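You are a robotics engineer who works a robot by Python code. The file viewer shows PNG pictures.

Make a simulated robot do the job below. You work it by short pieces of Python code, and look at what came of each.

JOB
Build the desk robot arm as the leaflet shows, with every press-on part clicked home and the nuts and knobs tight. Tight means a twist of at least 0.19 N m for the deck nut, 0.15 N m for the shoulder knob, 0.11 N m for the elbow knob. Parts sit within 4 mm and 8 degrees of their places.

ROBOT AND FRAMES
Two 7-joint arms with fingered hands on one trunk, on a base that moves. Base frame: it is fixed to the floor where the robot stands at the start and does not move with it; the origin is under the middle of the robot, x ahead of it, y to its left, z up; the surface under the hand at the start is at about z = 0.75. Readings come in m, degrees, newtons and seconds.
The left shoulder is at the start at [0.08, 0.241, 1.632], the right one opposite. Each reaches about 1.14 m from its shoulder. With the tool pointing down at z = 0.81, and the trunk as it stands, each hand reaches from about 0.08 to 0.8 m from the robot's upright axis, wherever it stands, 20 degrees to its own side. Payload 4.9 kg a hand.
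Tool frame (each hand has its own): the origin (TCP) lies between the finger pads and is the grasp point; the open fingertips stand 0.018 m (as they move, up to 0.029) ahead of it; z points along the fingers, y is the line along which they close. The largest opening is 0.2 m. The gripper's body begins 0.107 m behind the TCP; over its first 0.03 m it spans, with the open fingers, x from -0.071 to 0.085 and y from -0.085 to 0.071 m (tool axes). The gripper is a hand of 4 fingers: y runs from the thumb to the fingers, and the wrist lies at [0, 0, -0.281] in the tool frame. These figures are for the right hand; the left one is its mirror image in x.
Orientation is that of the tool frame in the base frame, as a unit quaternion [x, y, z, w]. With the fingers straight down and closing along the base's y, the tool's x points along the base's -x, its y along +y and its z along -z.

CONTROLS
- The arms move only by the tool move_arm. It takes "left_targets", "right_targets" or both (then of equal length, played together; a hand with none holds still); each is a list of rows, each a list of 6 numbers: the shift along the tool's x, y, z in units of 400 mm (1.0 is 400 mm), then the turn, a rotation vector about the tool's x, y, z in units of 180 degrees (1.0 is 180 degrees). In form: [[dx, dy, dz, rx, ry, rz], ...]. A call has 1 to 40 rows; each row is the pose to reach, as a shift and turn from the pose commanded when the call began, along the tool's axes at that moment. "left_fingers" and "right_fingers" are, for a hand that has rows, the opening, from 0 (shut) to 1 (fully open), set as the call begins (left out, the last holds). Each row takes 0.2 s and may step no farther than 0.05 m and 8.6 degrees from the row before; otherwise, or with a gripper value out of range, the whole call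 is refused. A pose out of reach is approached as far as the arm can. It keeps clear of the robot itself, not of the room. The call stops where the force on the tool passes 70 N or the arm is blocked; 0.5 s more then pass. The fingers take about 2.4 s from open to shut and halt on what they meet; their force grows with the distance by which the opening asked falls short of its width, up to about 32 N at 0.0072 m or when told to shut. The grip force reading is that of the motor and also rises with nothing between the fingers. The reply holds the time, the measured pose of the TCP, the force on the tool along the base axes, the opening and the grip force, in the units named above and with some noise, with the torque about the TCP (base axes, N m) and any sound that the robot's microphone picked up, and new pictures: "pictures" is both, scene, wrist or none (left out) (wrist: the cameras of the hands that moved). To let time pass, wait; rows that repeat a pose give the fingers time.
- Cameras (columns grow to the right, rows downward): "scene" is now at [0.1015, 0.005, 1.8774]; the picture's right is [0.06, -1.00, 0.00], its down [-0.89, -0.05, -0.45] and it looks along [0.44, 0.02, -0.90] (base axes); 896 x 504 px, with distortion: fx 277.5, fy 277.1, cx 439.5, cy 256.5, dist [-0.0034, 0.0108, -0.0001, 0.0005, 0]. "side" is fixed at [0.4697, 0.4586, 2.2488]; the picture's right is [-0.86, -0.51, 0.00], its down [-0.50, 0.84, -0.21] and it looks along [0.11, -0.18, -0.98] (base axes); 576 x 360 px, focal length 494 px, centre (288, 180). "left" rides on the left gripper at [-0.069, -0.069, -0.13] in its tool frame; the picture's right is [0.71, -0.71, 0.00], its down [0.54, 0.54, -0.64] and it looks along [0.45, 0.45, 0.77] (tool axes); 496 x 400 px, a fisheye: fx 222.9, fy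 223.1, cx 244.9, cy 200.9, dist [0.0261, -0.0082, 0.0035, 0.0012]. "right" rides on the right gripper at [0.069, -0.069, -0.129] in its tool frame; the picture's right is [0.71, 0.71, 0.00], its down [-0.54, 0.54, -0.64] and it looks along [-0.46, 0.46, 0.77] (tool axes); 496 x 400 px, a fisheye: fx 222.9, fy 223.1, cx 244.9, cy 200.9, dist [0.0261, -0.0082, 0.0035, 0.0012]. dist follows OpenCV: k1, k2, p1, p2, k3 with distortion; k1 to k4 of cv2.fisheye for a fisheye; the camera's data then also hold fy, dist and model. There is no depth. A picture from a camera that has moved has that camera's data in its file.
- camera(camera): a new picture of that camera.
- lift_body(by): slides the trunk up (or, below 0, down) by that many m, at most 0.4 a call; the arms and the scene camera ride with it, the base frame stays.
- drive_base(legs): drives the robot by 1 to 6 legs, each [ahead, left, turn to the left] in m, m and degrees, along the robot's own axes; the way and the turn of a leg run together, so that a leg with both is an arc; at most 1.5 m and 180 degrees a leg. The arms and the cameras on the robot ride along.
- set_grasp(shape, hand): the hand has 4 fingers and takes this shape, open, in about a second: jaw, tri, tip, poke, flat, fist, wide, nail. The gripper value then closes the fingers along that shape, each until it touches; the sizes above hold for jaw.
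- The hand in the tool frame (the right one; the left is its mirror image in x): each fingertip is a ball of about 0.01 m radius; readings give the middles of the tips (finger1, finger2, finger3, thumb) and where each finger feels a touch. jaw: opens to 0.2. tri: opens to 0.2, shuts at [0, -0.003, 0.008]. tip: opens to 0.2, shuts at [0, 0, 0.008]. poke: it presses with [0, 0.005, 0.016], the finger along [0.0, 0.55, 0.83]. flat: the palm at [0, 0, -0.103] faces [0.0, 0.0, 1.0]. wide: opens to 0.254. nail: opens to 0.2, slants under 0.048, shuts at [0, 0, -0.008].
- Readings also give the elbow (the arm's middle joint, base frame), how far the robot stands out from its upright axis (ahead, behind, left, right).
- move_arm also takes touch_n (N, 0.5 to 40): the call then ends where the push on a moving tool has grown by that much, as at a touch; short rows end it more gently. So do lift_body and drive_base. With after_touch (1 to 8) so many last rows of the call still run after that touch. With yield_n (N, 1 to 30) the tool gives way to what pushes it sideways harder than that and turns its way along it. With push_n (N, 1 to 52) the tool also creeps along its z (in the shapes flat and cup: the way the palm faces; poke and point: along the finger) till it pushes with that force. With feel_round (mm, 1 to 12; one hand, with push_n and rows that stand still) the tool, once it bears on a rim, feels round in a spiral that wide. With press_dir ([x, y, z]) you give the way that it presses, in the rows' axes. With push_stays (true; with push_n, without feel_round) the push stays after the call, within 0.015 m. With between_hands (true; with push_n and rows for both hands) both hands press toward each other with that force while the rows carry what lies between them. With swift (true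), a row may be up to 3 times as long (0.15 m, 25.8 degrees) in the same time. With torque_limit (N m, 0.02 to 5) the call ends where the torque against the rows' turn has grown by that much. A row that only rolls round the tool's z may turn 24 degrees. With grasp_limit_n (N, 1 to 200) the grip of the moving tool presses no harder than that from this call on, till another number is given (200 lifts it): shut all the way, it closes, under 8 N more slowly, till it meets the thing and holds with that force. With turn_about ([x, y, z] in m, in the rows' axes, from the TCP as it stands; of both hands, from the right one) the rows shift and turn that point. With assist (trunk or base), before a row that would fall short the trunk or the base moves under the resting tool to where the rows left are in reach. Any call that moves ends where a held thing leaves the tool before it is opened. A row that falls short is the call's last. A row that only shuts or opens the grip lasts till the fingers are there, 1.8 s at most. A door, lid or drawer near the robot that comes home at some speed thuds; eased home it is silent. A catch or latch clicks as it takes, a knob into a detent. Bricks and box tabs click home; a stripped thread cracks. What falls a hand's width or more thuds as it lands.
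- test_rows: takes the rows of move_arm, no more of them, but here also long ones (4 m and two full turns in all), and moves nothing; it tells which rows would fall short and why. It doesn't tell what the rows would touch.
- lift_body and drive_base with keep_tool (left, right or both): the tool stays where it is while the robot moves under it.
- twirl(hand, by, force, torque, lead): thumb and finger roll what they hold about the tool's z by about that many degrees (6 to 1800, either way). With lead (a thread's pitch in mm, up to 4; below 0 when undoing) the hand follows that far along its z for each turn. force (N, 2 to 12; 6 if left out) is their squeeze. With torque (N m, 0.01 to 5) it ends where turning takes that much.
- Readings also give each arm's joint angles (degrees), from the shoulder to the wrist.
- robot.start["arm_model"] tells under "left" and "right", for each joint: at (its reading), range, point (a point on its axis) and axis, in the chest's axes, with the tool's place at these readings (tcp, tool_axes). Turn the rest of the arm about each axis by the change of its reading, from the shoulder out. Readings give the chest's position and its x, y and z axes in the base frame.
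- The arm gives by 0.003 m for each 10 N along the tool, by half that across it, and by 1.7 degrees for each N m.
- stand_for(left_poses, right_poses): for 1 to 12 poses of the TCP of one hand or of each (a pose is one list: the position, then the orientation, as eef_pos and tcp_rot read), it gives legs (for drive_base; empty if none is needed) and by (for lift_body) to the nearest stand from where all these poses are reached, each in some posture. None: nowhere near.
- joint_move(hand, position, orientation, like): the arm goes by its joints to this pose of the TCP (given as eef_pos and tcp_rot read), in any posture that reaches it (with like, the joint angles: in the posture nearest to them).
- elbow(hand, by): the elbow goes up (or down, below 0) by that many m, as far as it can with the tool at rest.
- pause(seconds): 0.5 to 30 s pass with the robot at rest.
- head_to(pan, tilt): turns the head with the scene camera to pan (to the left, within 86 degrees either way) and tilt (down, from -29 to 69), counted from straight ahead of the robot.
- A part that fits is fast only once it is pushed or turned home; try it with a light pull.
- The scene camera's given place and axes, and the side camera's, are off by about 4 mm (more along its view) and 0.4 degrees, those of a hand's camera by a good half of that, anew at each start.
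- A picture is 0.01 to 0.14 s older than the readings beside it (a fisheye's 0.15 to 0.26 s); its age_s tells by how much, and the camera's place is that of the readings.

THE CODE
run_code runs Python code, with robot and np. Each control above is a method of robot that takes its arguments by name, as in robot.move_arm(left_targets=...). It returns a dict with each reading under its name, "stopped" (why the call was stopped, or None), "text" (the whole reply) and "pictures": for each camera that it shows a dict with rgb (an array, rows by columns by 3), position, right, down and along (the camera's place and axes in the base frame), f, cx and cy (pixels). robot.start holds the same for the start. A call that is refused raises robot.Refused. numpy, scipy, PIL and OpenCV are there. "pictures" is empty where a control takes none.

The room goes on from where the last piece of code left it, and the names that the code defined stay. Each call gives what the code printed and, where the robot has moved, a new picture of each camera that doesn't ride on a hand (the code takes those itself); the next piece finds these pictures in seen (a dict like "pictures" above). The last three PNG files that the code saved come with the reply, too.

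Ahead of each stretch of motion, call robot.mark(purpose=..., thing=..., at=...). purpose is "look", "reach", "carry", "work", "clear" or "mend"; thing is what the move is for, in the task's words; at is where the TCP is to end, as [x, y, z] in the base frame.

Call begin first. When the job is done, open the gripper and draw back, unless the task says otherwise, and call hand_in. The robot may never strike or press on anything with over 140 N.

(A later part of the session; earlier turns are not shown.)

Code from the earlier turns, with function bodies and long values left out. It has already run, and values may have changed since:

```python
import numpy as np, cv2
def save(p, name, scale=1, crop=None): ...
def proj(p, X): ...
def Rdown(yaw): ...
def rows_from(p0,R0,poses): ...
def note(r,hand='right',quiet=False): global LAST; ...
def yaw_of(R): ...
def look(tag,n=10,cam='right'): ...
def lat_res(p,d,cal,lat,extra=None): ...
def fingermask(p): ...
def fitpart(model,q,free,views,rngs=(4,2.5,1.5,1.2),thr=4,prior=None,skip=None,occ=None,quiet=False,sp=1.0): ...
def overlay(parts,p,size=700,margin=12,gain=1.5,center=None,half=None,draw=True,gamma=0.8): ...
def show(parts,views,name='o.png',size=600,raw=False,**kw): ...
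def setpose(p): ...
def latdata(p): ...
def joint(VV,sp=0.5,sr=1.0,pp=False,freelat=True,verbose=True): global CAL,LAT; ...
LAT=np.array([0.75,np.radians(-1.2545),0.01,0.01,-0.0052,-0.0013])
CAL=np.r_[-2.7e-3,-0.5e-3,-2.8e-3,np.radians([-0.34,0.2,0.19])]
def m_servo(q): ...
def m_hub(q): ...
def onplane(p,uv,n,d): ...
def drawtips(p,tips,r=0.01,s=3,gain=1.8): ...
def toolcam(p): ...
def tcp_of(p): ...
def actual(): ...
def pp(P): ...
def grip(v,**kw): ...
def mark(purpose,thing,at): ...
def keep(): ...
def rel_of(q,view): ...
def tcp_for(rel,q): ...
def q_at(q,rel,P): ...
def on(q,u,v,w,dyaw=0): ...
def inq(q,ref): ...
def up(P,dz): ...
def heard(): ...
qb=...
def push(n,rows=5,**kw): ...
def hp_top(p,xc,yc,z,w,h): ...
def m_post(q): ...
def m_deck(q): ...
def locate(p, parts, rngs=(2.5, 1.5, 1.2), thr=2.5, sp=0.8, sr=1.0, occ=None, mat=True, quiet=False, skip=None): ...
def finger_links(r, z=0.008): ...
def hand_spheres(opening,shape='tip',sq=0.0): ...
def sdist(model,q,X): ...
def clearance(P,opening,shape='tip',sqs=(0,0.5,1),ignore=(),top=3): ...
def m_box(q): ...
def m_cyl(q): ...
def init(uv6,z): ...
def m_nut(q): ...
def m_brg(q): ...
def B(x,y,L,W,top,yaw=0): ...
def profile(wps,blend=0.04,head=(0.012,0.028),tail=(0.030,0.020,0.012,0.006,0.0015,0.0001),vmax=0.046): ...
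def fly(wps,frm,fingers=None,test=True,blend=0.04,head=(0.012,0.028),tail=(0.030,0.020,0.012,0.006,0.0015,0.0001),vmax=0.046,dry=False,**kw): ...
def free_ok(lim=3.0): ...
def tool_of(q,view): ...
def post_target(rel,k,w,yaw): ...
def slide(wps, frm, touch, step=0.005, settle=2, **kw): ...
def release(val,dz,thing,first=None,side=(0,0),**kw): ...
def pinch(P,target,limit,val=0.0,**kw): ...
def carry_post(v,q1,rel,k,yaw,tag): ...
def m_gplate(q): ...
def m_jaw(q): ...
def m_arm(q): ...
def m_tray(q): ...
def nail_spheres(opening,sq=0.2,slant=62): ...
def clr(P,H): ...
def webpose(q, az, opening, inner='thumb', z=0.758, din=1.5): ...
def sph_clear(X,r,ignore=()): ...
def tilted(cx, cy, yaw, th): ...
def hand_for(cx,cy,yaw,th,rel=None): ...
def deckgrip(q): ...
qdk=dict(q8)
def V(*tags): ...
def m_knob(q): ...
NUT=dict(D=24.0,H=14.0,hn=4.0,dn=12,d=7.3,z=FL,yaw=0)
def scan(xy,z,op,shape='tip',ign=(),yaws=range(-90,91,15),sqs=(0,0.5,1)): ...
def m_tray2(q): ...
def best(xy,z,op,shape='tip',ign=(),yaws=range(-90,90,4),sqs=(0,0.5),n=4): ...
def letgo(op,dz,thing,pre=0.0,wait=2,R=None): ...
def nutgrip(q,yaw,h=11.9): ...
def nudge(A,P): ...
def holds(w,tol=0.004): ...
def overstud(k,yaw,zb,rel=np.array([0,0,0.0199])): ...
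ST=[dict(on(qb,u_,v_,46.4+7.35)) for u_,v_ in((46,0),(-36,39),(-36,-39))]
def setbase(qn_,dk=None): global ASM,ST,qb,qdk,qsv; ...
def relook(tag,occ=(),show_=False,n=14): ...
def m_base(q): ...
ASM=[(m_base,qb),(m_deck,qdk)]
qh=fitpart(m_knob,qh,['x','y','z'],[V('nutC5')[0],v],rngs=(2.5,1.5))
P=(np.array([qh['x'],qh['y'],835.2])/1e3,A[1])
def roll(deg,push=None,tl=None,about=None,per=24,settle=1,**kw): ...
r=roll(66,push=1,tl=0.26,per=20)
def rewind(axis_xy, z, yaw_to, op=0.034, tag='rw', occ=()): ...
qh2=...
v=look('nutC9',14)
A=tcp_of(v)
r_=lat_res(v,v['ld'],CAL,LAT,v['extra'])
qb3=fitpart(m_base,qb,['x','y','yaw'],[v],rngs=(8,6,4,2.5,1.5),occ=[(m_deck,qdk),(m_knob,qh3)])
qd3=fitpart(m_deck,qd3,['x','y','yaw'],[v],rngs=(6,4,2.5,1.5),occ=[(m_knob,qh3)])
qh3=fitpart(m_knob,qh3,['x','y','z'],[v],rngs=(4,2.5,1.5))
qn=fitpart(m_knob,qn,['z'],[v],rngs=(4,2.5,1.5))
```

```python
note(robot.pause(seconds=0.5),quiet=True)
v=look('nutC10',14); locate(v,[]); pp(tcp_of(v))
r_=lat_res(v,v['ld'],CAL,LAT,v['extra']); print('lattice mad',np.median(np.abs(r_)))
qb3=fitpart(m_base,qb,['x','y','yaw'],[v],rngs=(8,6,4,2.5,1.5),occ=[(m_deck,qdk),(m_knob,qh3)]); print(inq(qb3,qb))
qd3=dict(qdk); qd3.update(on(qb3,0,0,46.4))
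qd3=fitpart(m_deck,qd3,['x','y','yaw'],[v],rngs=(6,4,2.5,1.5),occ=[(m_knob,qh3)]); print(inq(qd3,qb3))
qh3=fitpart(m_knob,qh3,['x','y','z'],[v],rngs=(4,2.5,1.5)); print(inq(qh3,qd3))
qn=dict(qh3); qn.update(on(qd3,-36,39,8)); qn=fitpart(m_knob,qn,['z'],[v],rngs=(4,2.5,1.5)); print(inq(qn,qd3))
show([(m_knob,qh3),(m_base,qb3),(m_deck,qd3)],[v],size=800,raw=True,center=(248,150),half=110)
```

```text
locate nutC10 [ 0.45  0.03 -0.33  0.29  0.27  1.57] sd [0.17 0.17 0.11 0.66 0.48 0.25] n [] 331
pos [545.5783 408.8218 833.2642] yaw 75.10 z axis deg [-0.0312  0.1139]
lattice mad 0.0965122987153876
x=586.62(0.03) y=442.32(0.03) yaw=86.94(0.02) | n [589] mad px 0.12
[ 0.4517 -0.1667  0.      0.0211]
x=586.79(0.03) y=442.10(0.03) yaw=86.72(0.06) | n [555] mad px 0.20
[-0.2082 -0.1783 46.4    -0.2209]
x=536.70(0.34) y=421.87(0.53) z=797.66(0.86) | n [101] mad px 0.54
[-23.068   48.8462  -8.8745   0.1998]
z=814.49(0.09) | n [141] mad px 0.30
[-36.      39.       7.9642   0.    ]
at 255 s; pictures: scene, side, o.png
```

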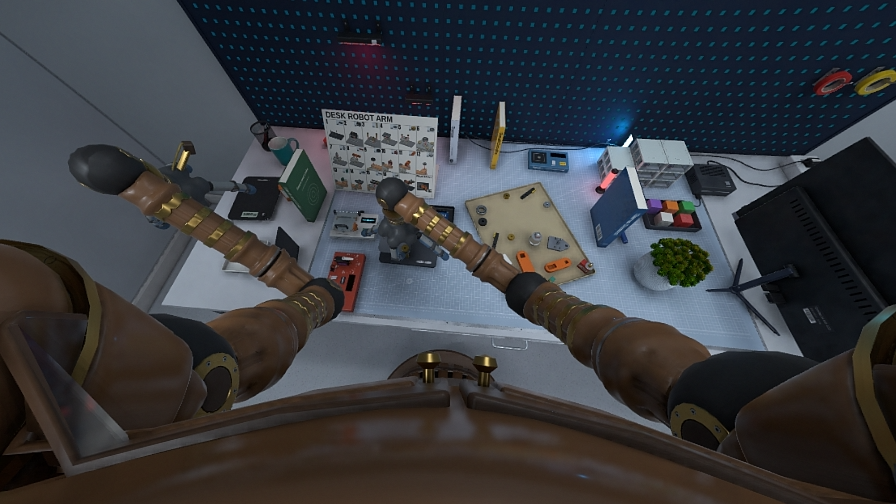

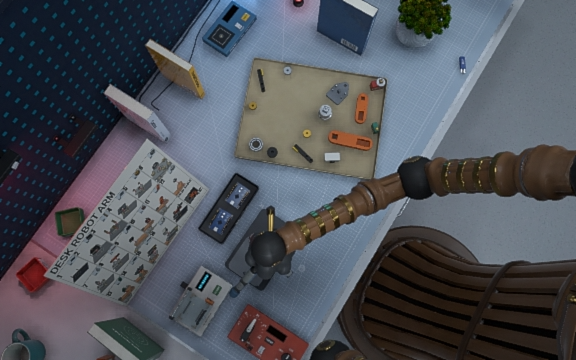

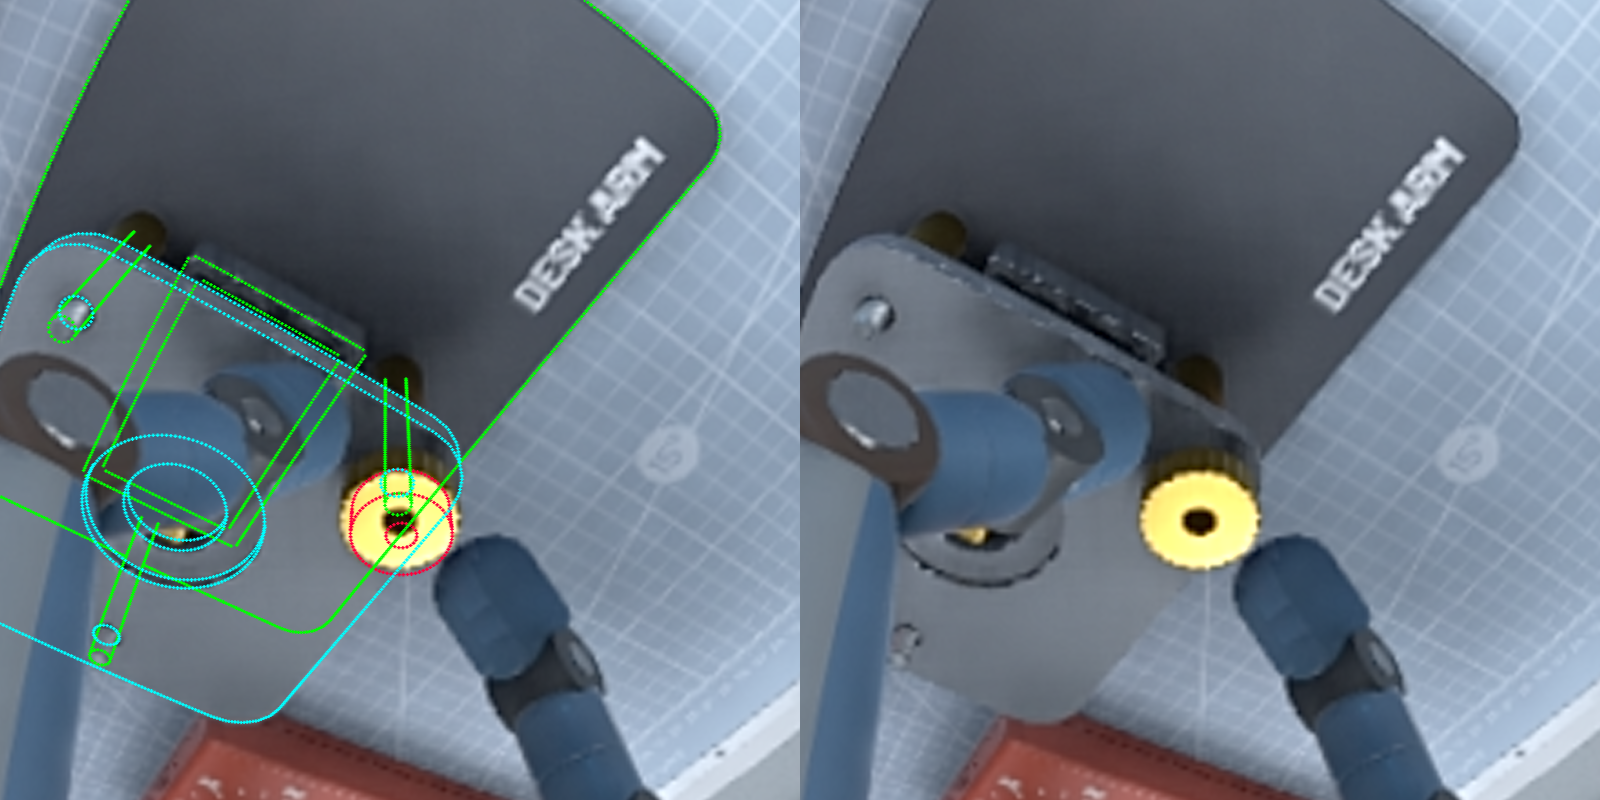

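```python
qd4=fitpart(m_deck,qd3,['x','y','z','yaw','rx','ry'],[v],rngs=(4,2.5,1.5),occ=[(m_knob,qn)]); print(inq(qd4,qb))
locate(v,ASM,occ=[(m_knob,qn)]); A=tcp_of(v); pp(A)
qn.update(on(ST[1],0,0,0.6)); qh=fitpart(m_knob,qn,['x','y','z'],[v],rngs=(2.5,1.5),prior=dict(x=0.3,y=0.3)); print(inq(qh,ST[1])); rel=tool_of(qh,v)
ims=[overlay([(m_deck,qd4),(m_base,qb)],p_,450,center=proj(p_,np.array([ST[k]['x'],ST[k]['y'],818])/1e3),half=14,draw=d_,gain=1.6) for d_ in(True,False) for p_ in(v,V('nutC6')[0]) for k in(0,2)]
save(np.vstack([np.hstack(ims[:4]),np.hstack(ims[4:])]),'o.png')
```

```text
x=586.83(0.03) y=442.06(0.07) z=806.65(0.10) yaw=86.77(0.08) rx=0.13(0.09) ry=0.25(0.16) | n [558] mad px 0.17
[ 0.1997 -0.3877 46.5157 -0.1495]
locate nutC10 [ 0.09 -0.02 -0.25  0.94 -0.44  1.49] sd [0.11 0.11 0.08 0.53 0.33 0.23] n [605, 561] 331
pos [545.3583 408.7505 833.2848] yaw 75.08 z axis deg [0.0171 0.0985]
x=545.53(0.09) y=407.90(0.14) z=814.99(0.23) | n [139] mad px 0.17
[-0.1324  0.0127  1.1093  0.    ]
in hand mm [ 0.8128 -0.3909 18.2937] axis [-0.0996  0.0089] yaw rel 11.84
at 255 s; pictures: o.png
```

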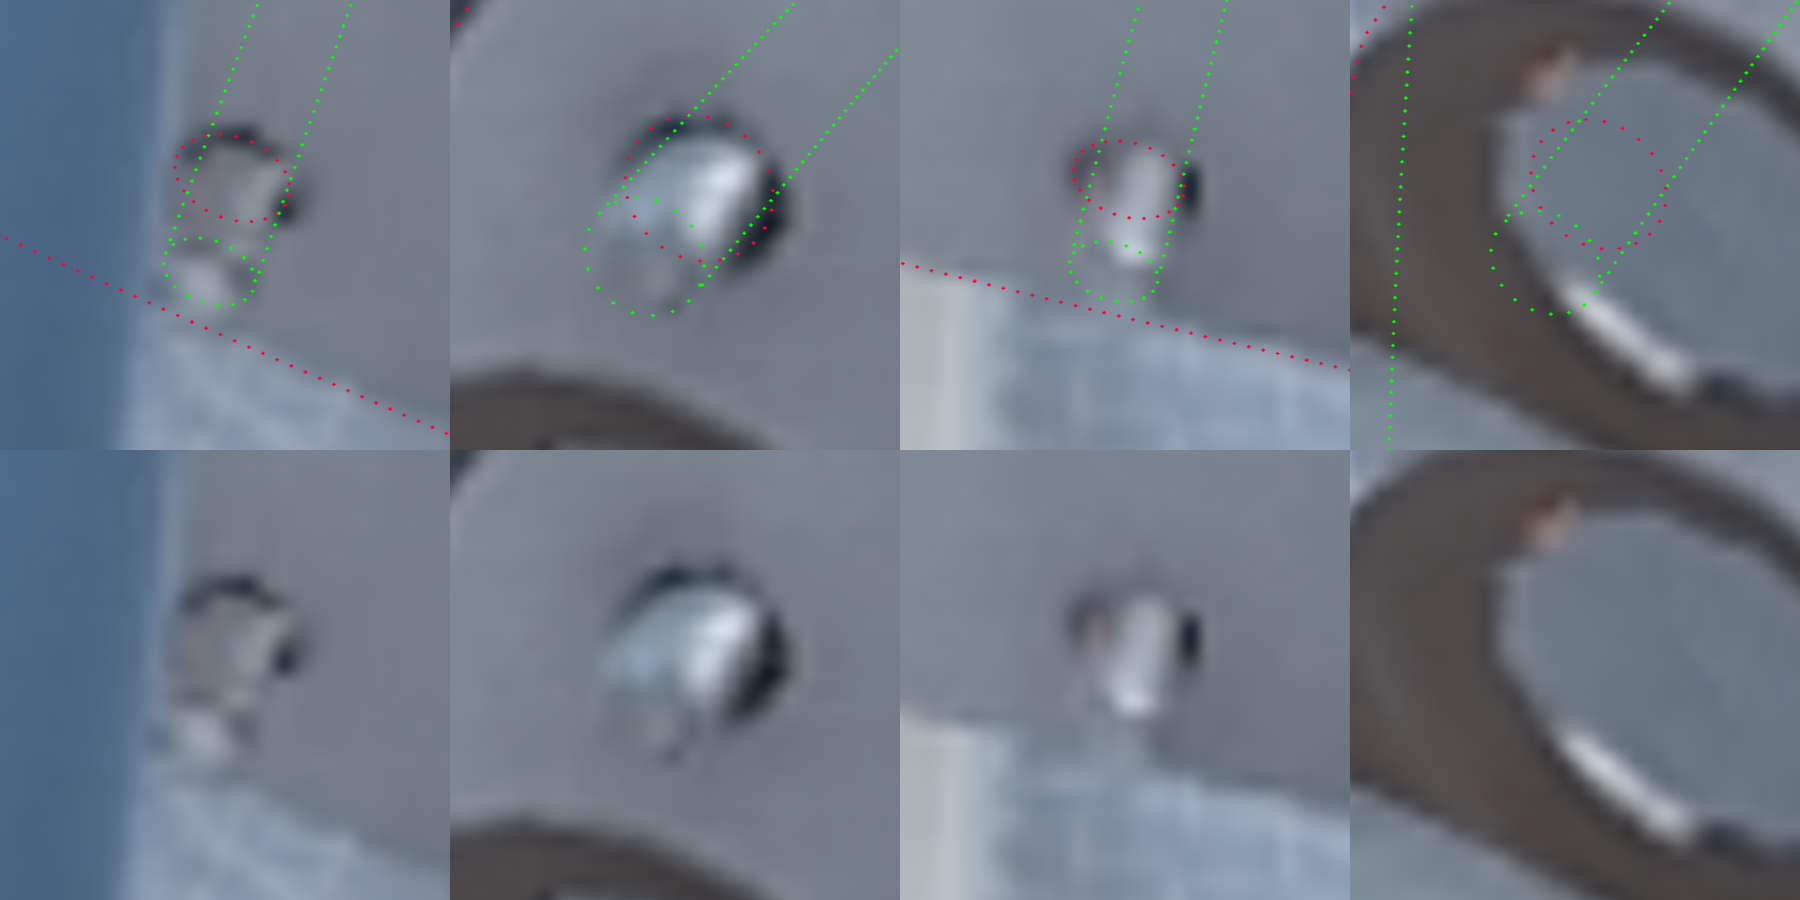

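```python
P=(np.array([ST[1]['x'],ST[1]['y'],833.8])/1e3,A[1]); A=nudge(A,P)
r=grip(0.0,grasp_limit_n=20); holds(0.021)
mark('work','deck nut',P[0])
r=roll(270,push=1,tl=0.24,per=14,settle=2); heard(); print(r['right_joint angles'])
v=look('nutC11',14); locate(v,ASM,occ=[(m_knob,qh)]); A=tcp_of(v); pp(A)
qh2=fitpart(m_knob,dict(qh,x=ST[1]['x'],y=ST[1]['y']),['x','y','z'],[v],rngs=(3,2.5,1.5),prior=dict(x=0.2,y=0.2)); print(inq(qh2,ST[1])); rel=tool_of(qh2,v)
show([(m_knob,qh2)]+ASM,[v],size=700,raw=True,center=(248,150),half=90)
```

```text
t 257.4 stop: None pos [0.5467 0.4094 0.8329] yaw 74.89 tilt 0.11 F [0.2, -0.6, -0.1] M [0.02, 0.0, -0.03] open 0.0214 grip 20.7
    left_mean force : [-0.1, -0.13, -0.12]
    right_mean force : [-0.48, -0.14, 0.32]
    right_touch : [None, [0.0012, 0.014, 0.0074], None, [-0.0021, -0.0107, 0.0068]]
    right joints allow a turn about the tool's z of : [300.0, -90.0]
   tips [[0.131, 0.0004, -0.0019], [0.0002, 0.0197, 0.0067], [-0.1294, 0.0002, 0.0006], [0.0004, -0.0182, 0.007]]
t 261.5 stop: stopped in row 18 (right hand): the torque grew by the amount asked; the commanded pose is now the measured one pos [0.5407 0.4063 0.831 ] yaw -138.31 tilt 1.26 F [-8.1, -4.1, 0.4] M [0.04, 0.06, 0.01] open 0.0202 grip 19.9
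    right_touch : [None, [-0.0009, 0.0109, 0.0059], None, [0.002, -0.0093, 0.0068]]
    right joints allow a turn about the tool's z of : [90.0, -310.0]
    stopped in row 18 (right hand) : the torque grew by the amount asked; the commanded pose is now the measured one
['stopped in row 18 (right hand): the torque grew by the amount asked; the commanded pose is now the measured one']
[-34.1, 21.7, -8.5, 86.3, 3.7, -108.7, 91.6]
locate nutC11 [ 0.07 -1.96  0.09  2.26 -5.8   7.78] sd [0.13 0.1  0.12 0.52 0.51 0.67] n [668, 774] 337
pos [539.9245 403.9902 830.8385] yaw -138.89 z axis deg [-1.1428 -0.3432]
x=545.51(0.04) y=408.01(0.11) z=814.70(0.18) | n [96] mad px 0.13
[-0.0236  0.0449  0.8223  0.    ]
in hand mm [ 7.1507  0.7818 15.997 ] axis [-1.0867 -0.4927] yaw rel -134.19
at 261 s; pictures: scene, side, o.png
```

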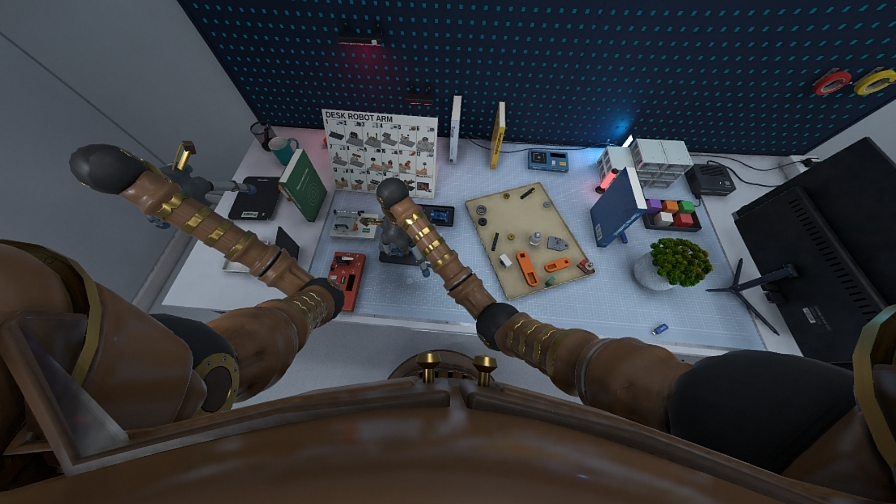

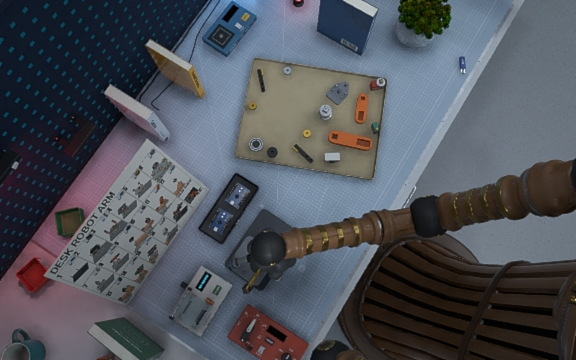

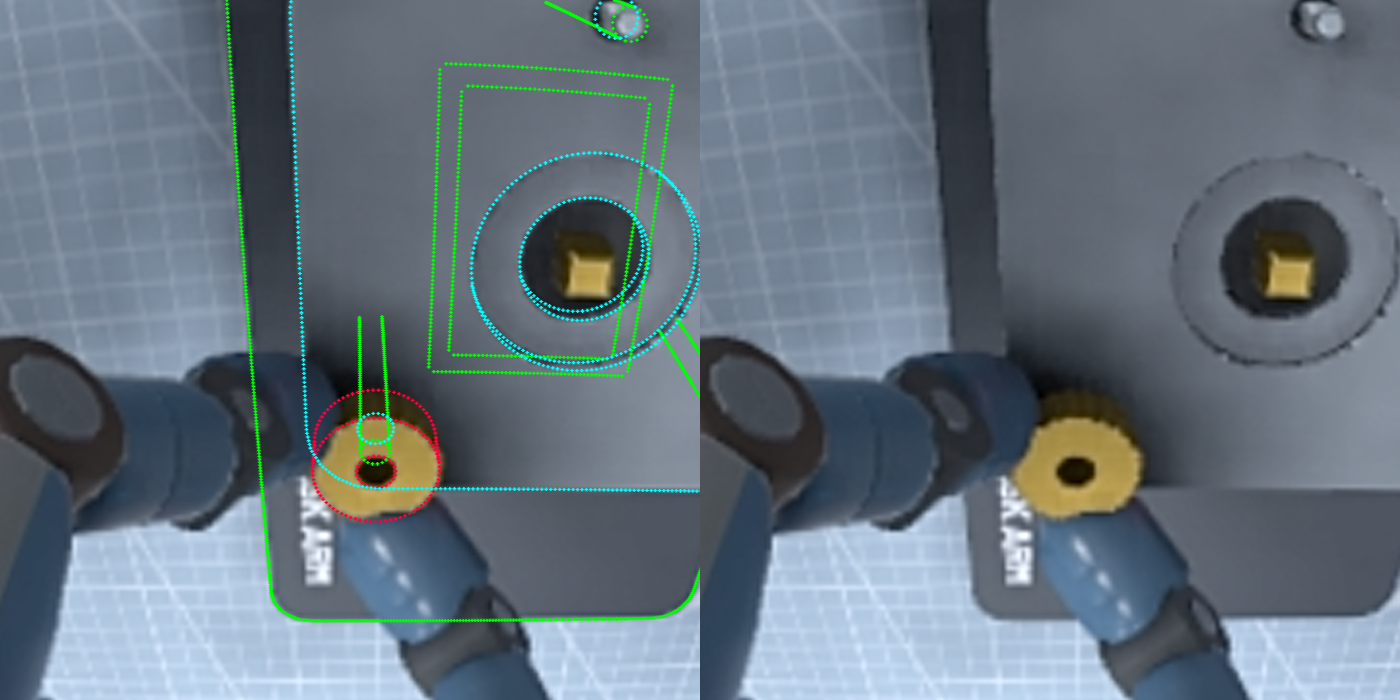

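```python
C=np.array([ST[1]['x'],ST[1]['y'],834.6])/1e3
mark('mend','deck nut',C)
y0=yaw_of(A[1])
poses=[A,(A[0]+[0,0,0.004],A[1]),(C+[0,0,0.0005],Rdown(y0+4))]+[(C,Rdown(y0+a)) for a in (12,20,28,36,44,52,58,60,60,60)]
r=robot.move_arm(right_targets=rows_from(A[0],A[1],poses),right_fingers=0.036/0.2); note(r)
v=look('nutC12',14); locate(v,ASM,occ=[(m_knob,qh2)]); A=tcp_of(v); pp(A)
qh=fitpart(m_knob,qh2,['x','y','z'],[v],rngs=(2.5,1.5),prior=dict(x=0.2,y=0.2)); print(inq(qh,ST[1])); rel=tool_of(qh,v)
qh=fitpart(m_knob,qh2,['x','y','z'],[v,V('nutC11')[0]],rngs=(2.5,1.5)); print(inq(qh,ST[1]))
show([(m_knob,qh)]+ASM,[v],size=700,raw=True,center=(248,150),half=90)
```

```text
t 265.5 stop: None pos [0.5493 0.4105 0.8358] yaw -78.39 tilt 0.51 F [-0.2, -0.2, -0.6] M [0.0, -0.01, 0.02] open 0.0362 grip 0.0
    left_mean force : [0.07, -0.04, 0.14]
    right_mean force : [-0.43, -0.18, 0.09]
    right joints allow a turn about the tool's z of : [150.0, -250.0]
locate nutC12 [-1.6  -0.4  -2.38 -1.4   0.9  -3.65] sd [0.11 0.09 0.09 0.39 0.34 0.25] n [638, 711] 586
pos [548.5823 411.081  834.4448] yaw -78.24 z axis deg [ 0.4347 -0.1073]
x=545.55(0.11) y=408.44(0.11) z=813.93(0.23) | n [138] mad px 0.29
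[0.4104 0.0234 0.0541 0.    ]
in hand mm [-1.8999 -3.6509 20.4916] axis [-0.1936  0.4037] yaw rel 165.16
x=545.43(0.04) y=408.52(0.07) z=815.07(0.12) | n [138, 98] mad px 0.21
[0.4805 0.1497 1.1926 0.    ]
at 265 s; pictures: scene, side, o.png
```

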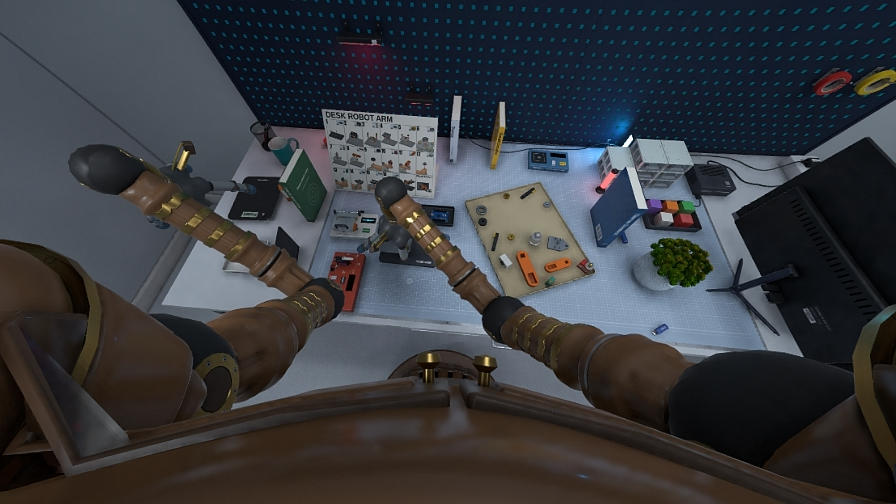

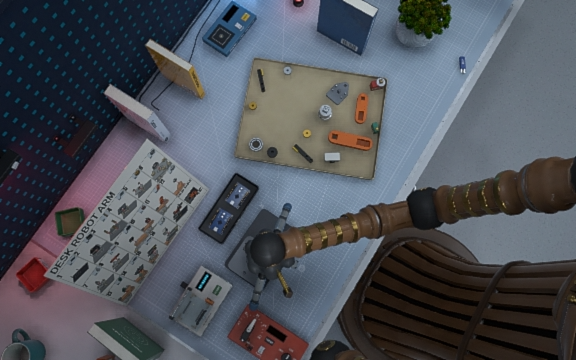

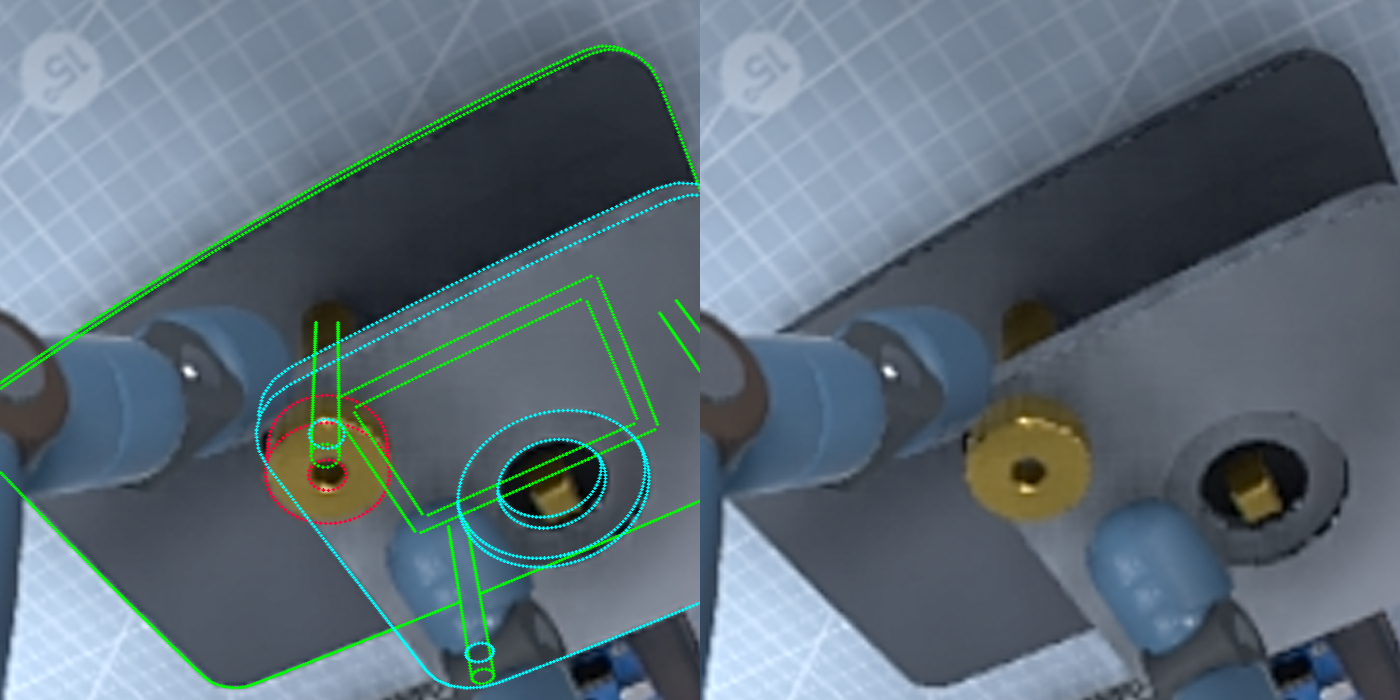

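```python
P=(np.array([ST[1]['x'],ST[1]['y']+0.2,833.9])/1e3,Rdown(yaw_of(A[1])))
r=robot.move_arm(right_targets=rows_from(A[0],A[1],[P]*3)); note(r)
v=look('nutC13',14); locate(v,ASM,occ=[(m_knob,qh2)]); A=tcp_of(v); pp(A)
qh=fitpart(m_knob,dict(qh,x=ST[1]['x'],y=ST[1]['y'],z=814.2),['x','y','z'],[v],rngs=(2.5,1.5),prior=dict(x=0.2,y=0.2)); print(inq(qh,ST[1])); rel=tool_of(qh,v)
assert abs(rel[0][0])<0.001
r=grip(0.0,grasp_limit_n=200); holds(0.020)
mark('work','deck nut',P[0])
for i in range(4):
    r=robot.move_arm(right_targets=[[0,0,0,0,0,a/180] for a in (3,5,5)]); note(r); print('   ',r['right_fingertips'][1],r['right_fingertips'][3])
    if r['right_moment'][2]>0.25: break
```

```text
t 266.1 stop: None pos [0.5456 0.4077 0.8356] yaw -78.39 tilt 0.51 F [0.7, -0.7, -0.5] M [0.04, -0.02, -0.03] open 0.0362 grip 0.0
    left_mean force : [0.45, -0.2, 0.03]
    right_mean force : [0.1, -0.26, 0.14]
    right joints allow a turn about the tool's z of : [150.0, -250.0]
locate nutC13 [-0.32 -1.54 -1.14 -0.16  0.23 -1.15] sd [0.11 0.1  0.09 0.39 0.35 0.25] n [627, 689] 586
pos [545.6161 407.6393 834.7487] yaw -78.36 z axis deg [ 0.4668 -0.1205]
x=545.63(0.12) y=408.71(0.10) z=814.04(0.24) | n [150] mad px 0.26
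[ 0.6843 -0.0444  0.1553  0.    ]
in hand mm [ 1.1204  0.0758 20.7102] axis [-0.2121  0.4329] yaw rel 165.28
Traceback (most recent call last):
  File "code136", line 5, in <module>
    assert abs(rel[0][0])<0.001
           ^^^^^^^^^^^^^^^^^^^^
AssertionError
at 266 s; pictures: scene, side
```

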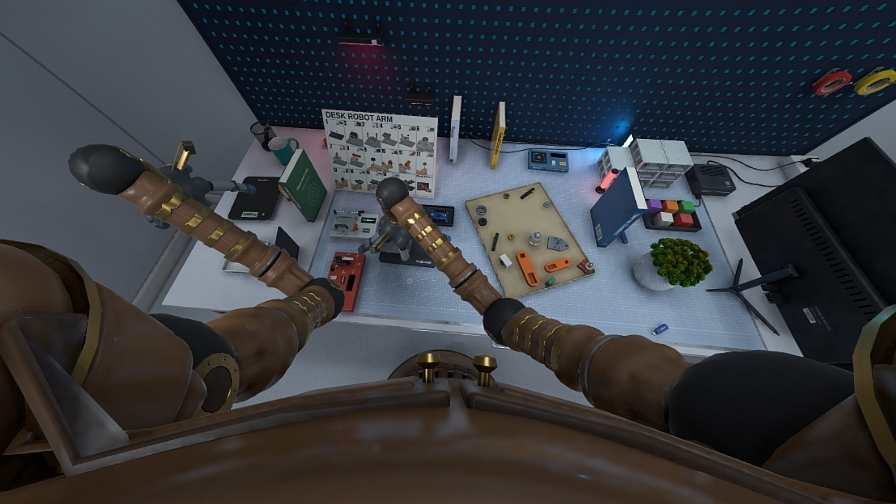

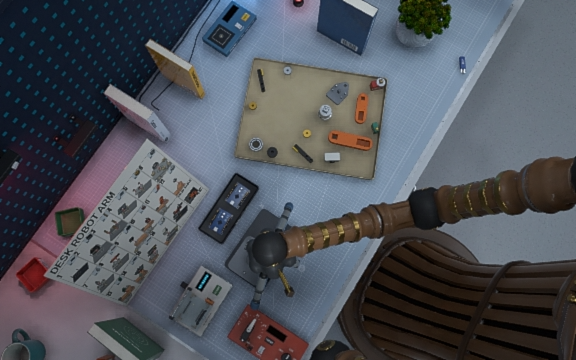

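```python
P=(np.array([qh['x'],qh['y']-0.2,833.6])/1e3,A[1]); A=nudge(A,P)
r=grip(0.0,grasp_limit_n=200); holds(0.020)
mark('work','deck nut',P[0])
for i in range(4):
    r=robot.move_arm(right_targets=[[0,0,0,0,0,a/180] for a in (3,5,5)]); note(r); print('   ',r['right_fingertips'][1],r['right_fingertips'][3])
    if r['right_moment'][2]>0.25: break
```

```text
t 268.8 stop: None pos [0.5452 0.4104 0.8331] yaw -78.55 tilt 0.26 F [0.4, -2.7, -2.0] M [0.01, 0.0, -0.02] open 0.021 grip 32.1
    left_mean force : [0.13, -0.11, -0.03]
    right_mean force : [-0.51, -0.44, -0.21]
    right_touch : [None, [0.0003, 0.0131, 0.0061], None, [-0.0011, -0.0113, 0.0065]]
    right joints allow a turn about the tool's z of : [150.0, -250.0]
   tips [[0.1177, -0.0003, 0.0052], [0.0003, 0.0193, 0.0069], [-0.1161, -0.0001, 0.0062], [0.0002, -0.0173, 0.0069]]
t 269.5 stop: None pos [0.5452 0.4102 0.8332] yaw -83.11 tilt 0.11 F [-0.7, -1.4, -3.3] M [0.0, -0.03, 0.02] open 0.021 grip 31.8
    right_touch : [None, [0.0016, 0.0133, 0.0074], None, [-0.0001, -0.011, 0.0074]]
    right joints allow a turn about the tool's z of : [140.0, -250.0]
    [0.0003, 0.0193, 0.0069] [0.0002, -0.0173, 0.0069]
t 270.2 stop: None pos [0.5452 0.4107 0.8333] yaw -88.06 tilt 0.41 F [-0.8, -3.2, -2.0] M [-0.04, 0.04, 0.02] open 0.021 grip 32.5
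    right_touch : [None, [-0.0009, 0.0126, 0.0069], None, [0.0002, -0.0115, 0.007]]
    right joints allow a turn about the tool's z of : [140.0, -260.0]
    [0.0003, 0.0193, 0.0069] [0.0002, -0.0173, 0.0069]
t 271.0 stop: None pos [0.5451 0.4104 0.8333] yaw -93.24 tilt 0.26 F [0.0, -3.4, -2.9] M [-0.02, -0.03, 0.0] open 0.021 grip 32.1
    right_touch : [None, [0.0007, 0.0133, 0.0068], None, [0.0003, -0.0109, 0.0066]]
    right joints allow a turn about the tool's z of : [130.0, -260.0]
    [0.0004, 0.0186, 0.0071] [0.0002, -0.0173, 0.0069]
t 271.7 stop: None pos [0.5451 0.4109 0.8333] yaw -98.19 tilt 0.26 F [0.8, -1.3, -2.0] M [-0.01, -0.02, 0.04] open 0.021 grip 32.2
    right_touch : [None, [0.0004, 0.0134, 0.0066], None, [0.0009, -0.0112, 0.0067]]
    right joints allow a turn about the tool's z of : [130.0, -270.0]
    [0.0003, 0.0185, 0.0072] [0.0002, -0.0173, 0.0069]
at 272 s; pictures: scene, side
```

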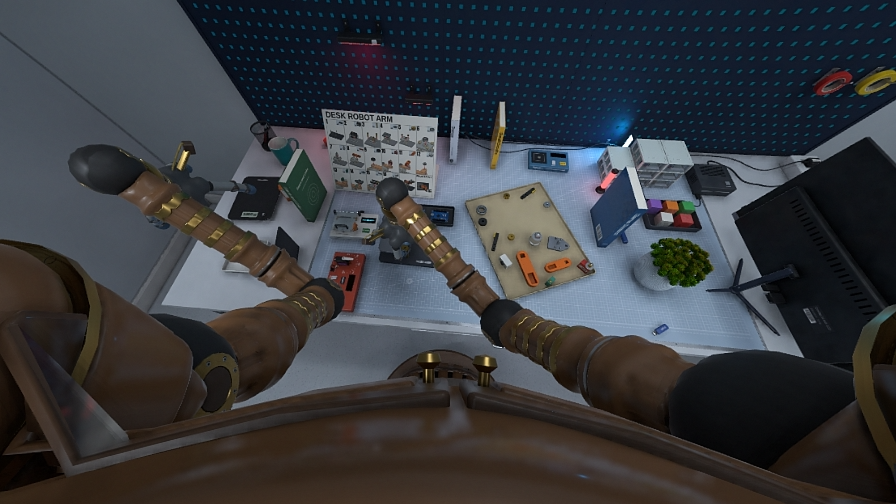

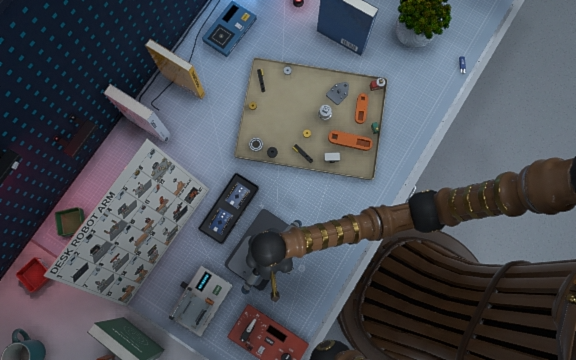

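```python
r=roll(104,tl=0.22,per=10,settle=2); heard(); print(r['right_joint angles'])
v=look('nutC14',14); locate(v,ASM,occ=[(m_knob,qh)]); A=tcp_of(v); pp(A)
qh2=fitpart(m_knob,dict(qh,x=ST[1]['x'],y=ST[1]['y']),['x','y','z'],[v],rngs=(3,2.5,1.5),prior=dict(x=0.2,y=0.2)); print(inq(qh2,ST[1])); rel=tool_of(qh2,v)
show([(m_knob,qh2)]+ASM,[v],size=700,raw=True,center=(248,150),half=90)
```

```text
t 274.8 stop: None pos [0.547  0.4101 0.8331] yaw 157.40 tilt 0.16 F [2.4, 2.5, -1.6] M [0.07, -0.01, 0.03] open 0.021 grip 31.8
    left_mean force : [0.09, 0.14, -0.3]
    right_mean force : [3.02, 2.47, -1.83]
    right_touch : [None, [-0.0001, 0.012, 0.0069], None, [-0.0002, -0.0121, 0.0068]]
    right joints allow a turn about the tool's z of : [20.0, -360.0]
[]
[-43.0, 21.6, 3.4, 86.5, -1.2, -107.9, 152.1]
locate nutC14 [-1.58 -0.36 -1.11  5.09  1.32 -3.19] sd [0.11 0.11 0.13 0.58 0.55 0.68] n [431, 715] 196
pos [544.9583 408.3096 832.246 ] yaw 157.57 z axis deg [0.0795 0.1711]
x=545.53(0.11) y=408.59(0.10) z=814.24(0.19) | n [89] mad px 0.17
[0.5643 0.0485 0.3547 0.    ]
in hand mm [ 0.4212 -0.4228 18.0125] axis [ 0.0082 -0.1884] yaw rel -70.65
at 275 s; pictures: scene, side, o.png
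```

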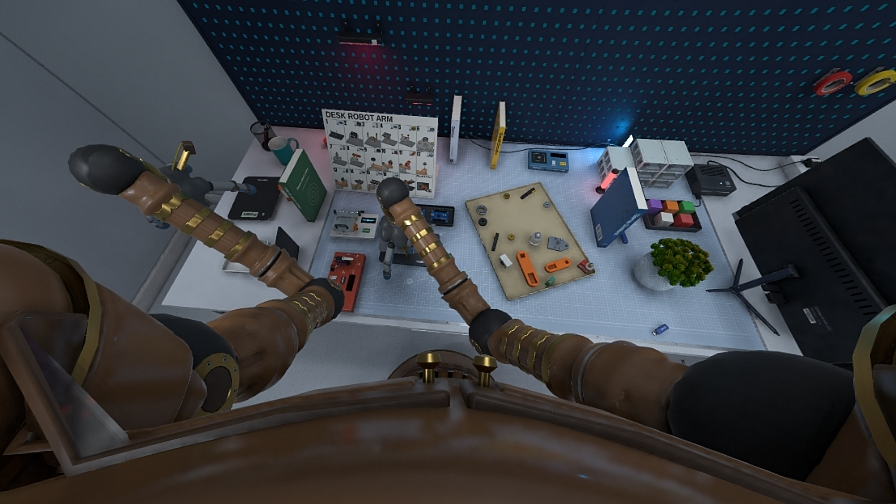

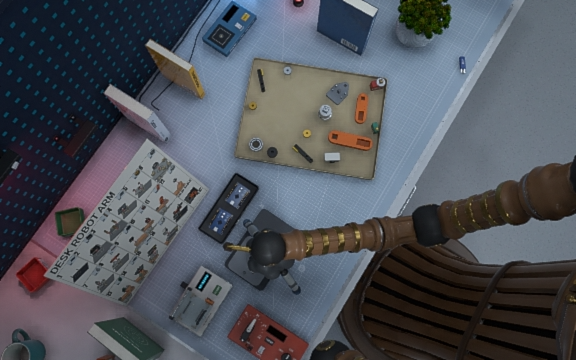

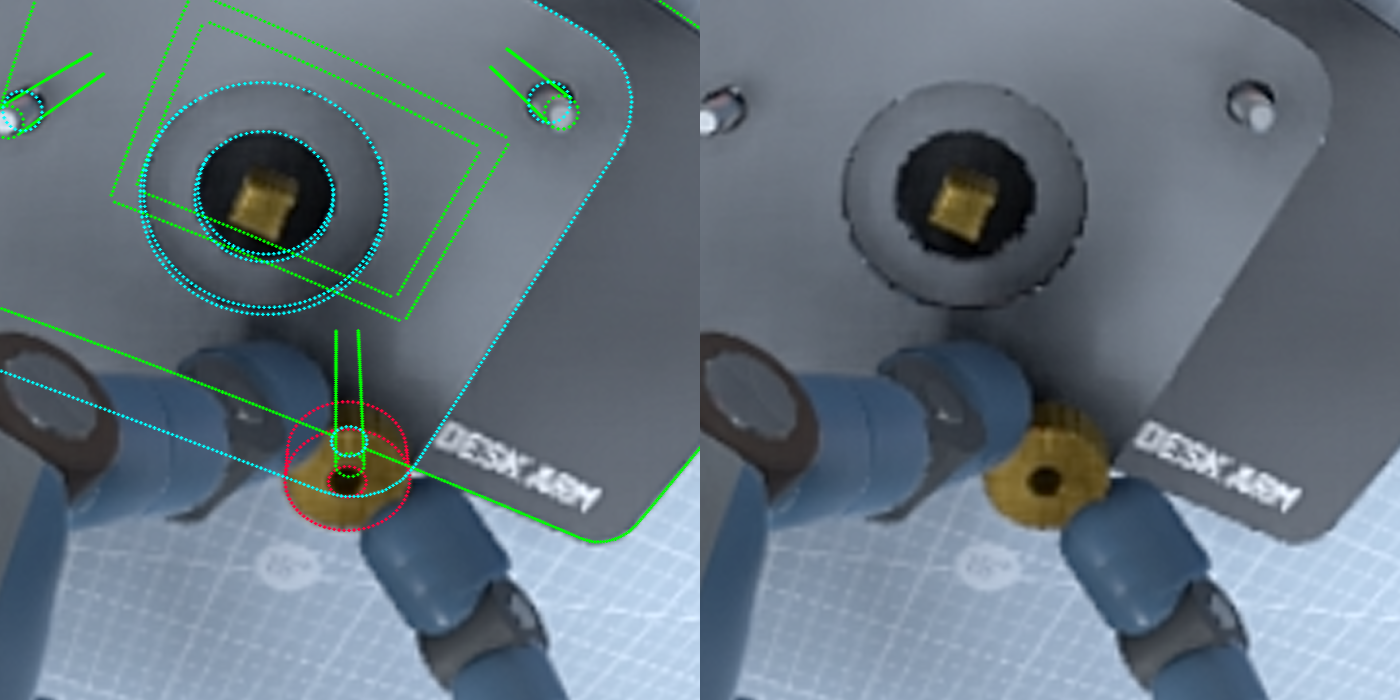

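```python
def rewind(yaw_to,dz=0.0,dxy=(0,0),op=0.034):
    A=actual(); y0=yaw_of(A[1])
    while y0>yaw_to-20: y0-=360
    d=yaw_to-y0; n=int(np.ceil((d-24*1.05)/24)); w=np.array([0.5]+[1]*n+[0.42,0.06,0,0]); c=np.cumsum(w)/w.sum()*d
    s=list(A[1].T@np.array([dxy[0],dxy[1],dz])/0.4)
    rows=[s+[0,0,0]]+[s+[0,0,float(-a/180)] for a in c]
    r=robot.move_arm(right_targets=[[float(x) for x in r_] for r_ in rows],right_fingers=op/0.2); note(r); return r
def nutlook(tag,k,z0,D=None):
    global v,A,qh,rel
    q=dict(D or NUT); q.update(x=k['x'],y=k['y'],z=z0)
    v=look(tag,14); locate(v,ASM,occ=[(m_knob,q)],quiet=True); A=tcp_of(v); pp(A)
    qh=fitpart(m_knob,q,['x','y','z'],[v],rngs=(3,2.5,1.5),prior=dict(x=0.2,y=0.2),quiet=True); print('   nut on stud',inq(qh,k)[:3].round(2),'extra',(v['extra']*1e3).round(1)); rel=tool_of(qh,v)
mark('reach','deck nut',C)
rewind(75,dz=0.001,dxy=(0.0005,0))
nutlook('nutC15',ST[1],814.2)
```

```text
t 279.3 stop: None pos [0.546  0.408  0.8355] yaw 75.21 tilt 0.11 F [-0.1, 0.5, -0.3] M [0.03, -0.03, 0.01] open 0.0345 grip 0.2
    left_mean force : [0.01, 0.0, -0.06]
    right_mean force : [0.01, -0.15, 0.1]
    right joints allow a turn about the tool's z of : [300.0, -90.0]
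pos [544.6414 407.7926 835.3893] yaw 75.15 z axis deg [-0.1286 -0.0577]
   nut on stud [ 0.27 -0.12  0.44] extra [-1.  -1.1  1.1  2.9 -1.9  0. ]
in hand mm [-0.7786 -0.9183 21.066 ] axis [0.0887 0.1096] yaw rel -75.15
at 279 s; pictures: scene, side
```

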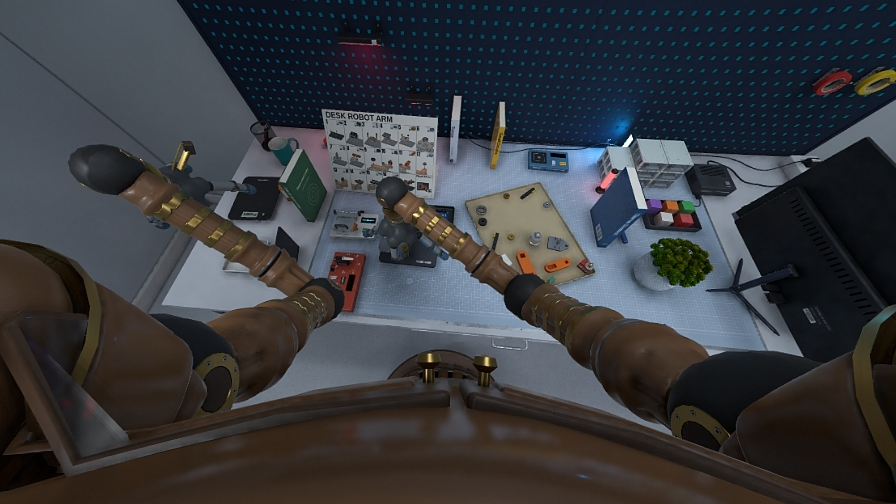

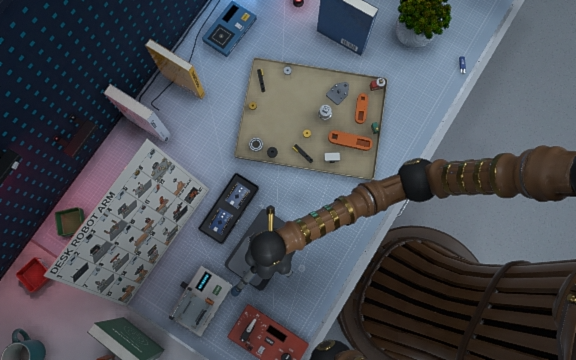

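```python
P=(np.array([ST[1]['x'],ST[1]['y']+0.2,833.9])/1e3,A[1]); A=nudge(A,P)
r=grip(0.0,grasp_limit_n=200); holds(0.020)
mark('work','deck nut',P[0])
r=roll(275,tl=0.22,per=12,settle=2); heard(); print(r['right_joint angles'])
nutlook('nutC16',ST[1],814.0)
show([(m_knob,qh)]+ASM,[v],size=700,raw=True,center=(248,150),half=90)
```

```text
t 281.9 stop: None pos [0.5476 0.4099 0.8323] yaw 75.21 tilt 0.11 F [1.8, 0.6, -2.2] M [0.02, -0.04, -0.02] open 0.0236 grip 32.1
    left_mean force : [0.14, 0.08, -0.16]
    right_mean force : [0.73, 0.02, 0.22]
    right_touch : [None, [0.0018, 0.0139, 0.0067], None, [-0.001, -0.0114, 0.0067]]
    right joints allow a turn about the tool's z of : [300.0, -90.0]
   tips [[0.1185, 0.0001, 0.0042], [-0.0004, 0.0197, 0.0077], [-0.1232, 0.0005, 0.0036], [-0.0006, -0.0163, 0.0067]]
t 287.6 stop: None pos [0.5532 0.4066 0.8381] yaw 159.72 tilt 0.81 F [14.7, -4.7, 2.6] M [-0.01, -0.19, -0.12] open 0.0227 grip 32.6
    left_mean force : [0.03, 0.19, -0.25]
    right_mean force : [14.58, -3.81, 1.37]
    right_touch : [None, [-0.0035, 0.0111, 0.0147], None, [-0.0059, -0.01, 0.012]]
    right joints allow a turn about the tool's z of : [30.0, -360.0]
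[]
[-42.9, 21.8, 3.9, 86.9, -1.7, -107.6, 149.2]
pos [554.2607 406.3614 834.5992] yaw 159.80 z axis deg [0.5148 0.3866]
   nut on stud [1.52 0.14 0.91] extra [ 1.4 -1.5 -2.4 -2.8 -0.1 -1.1]
in hand mm [-9.4486  0.2177 19.7464] axis [ 0.3496 -0.5406] yaw rel -159.80
at 288 s; pictures: scene, side, o.png
```

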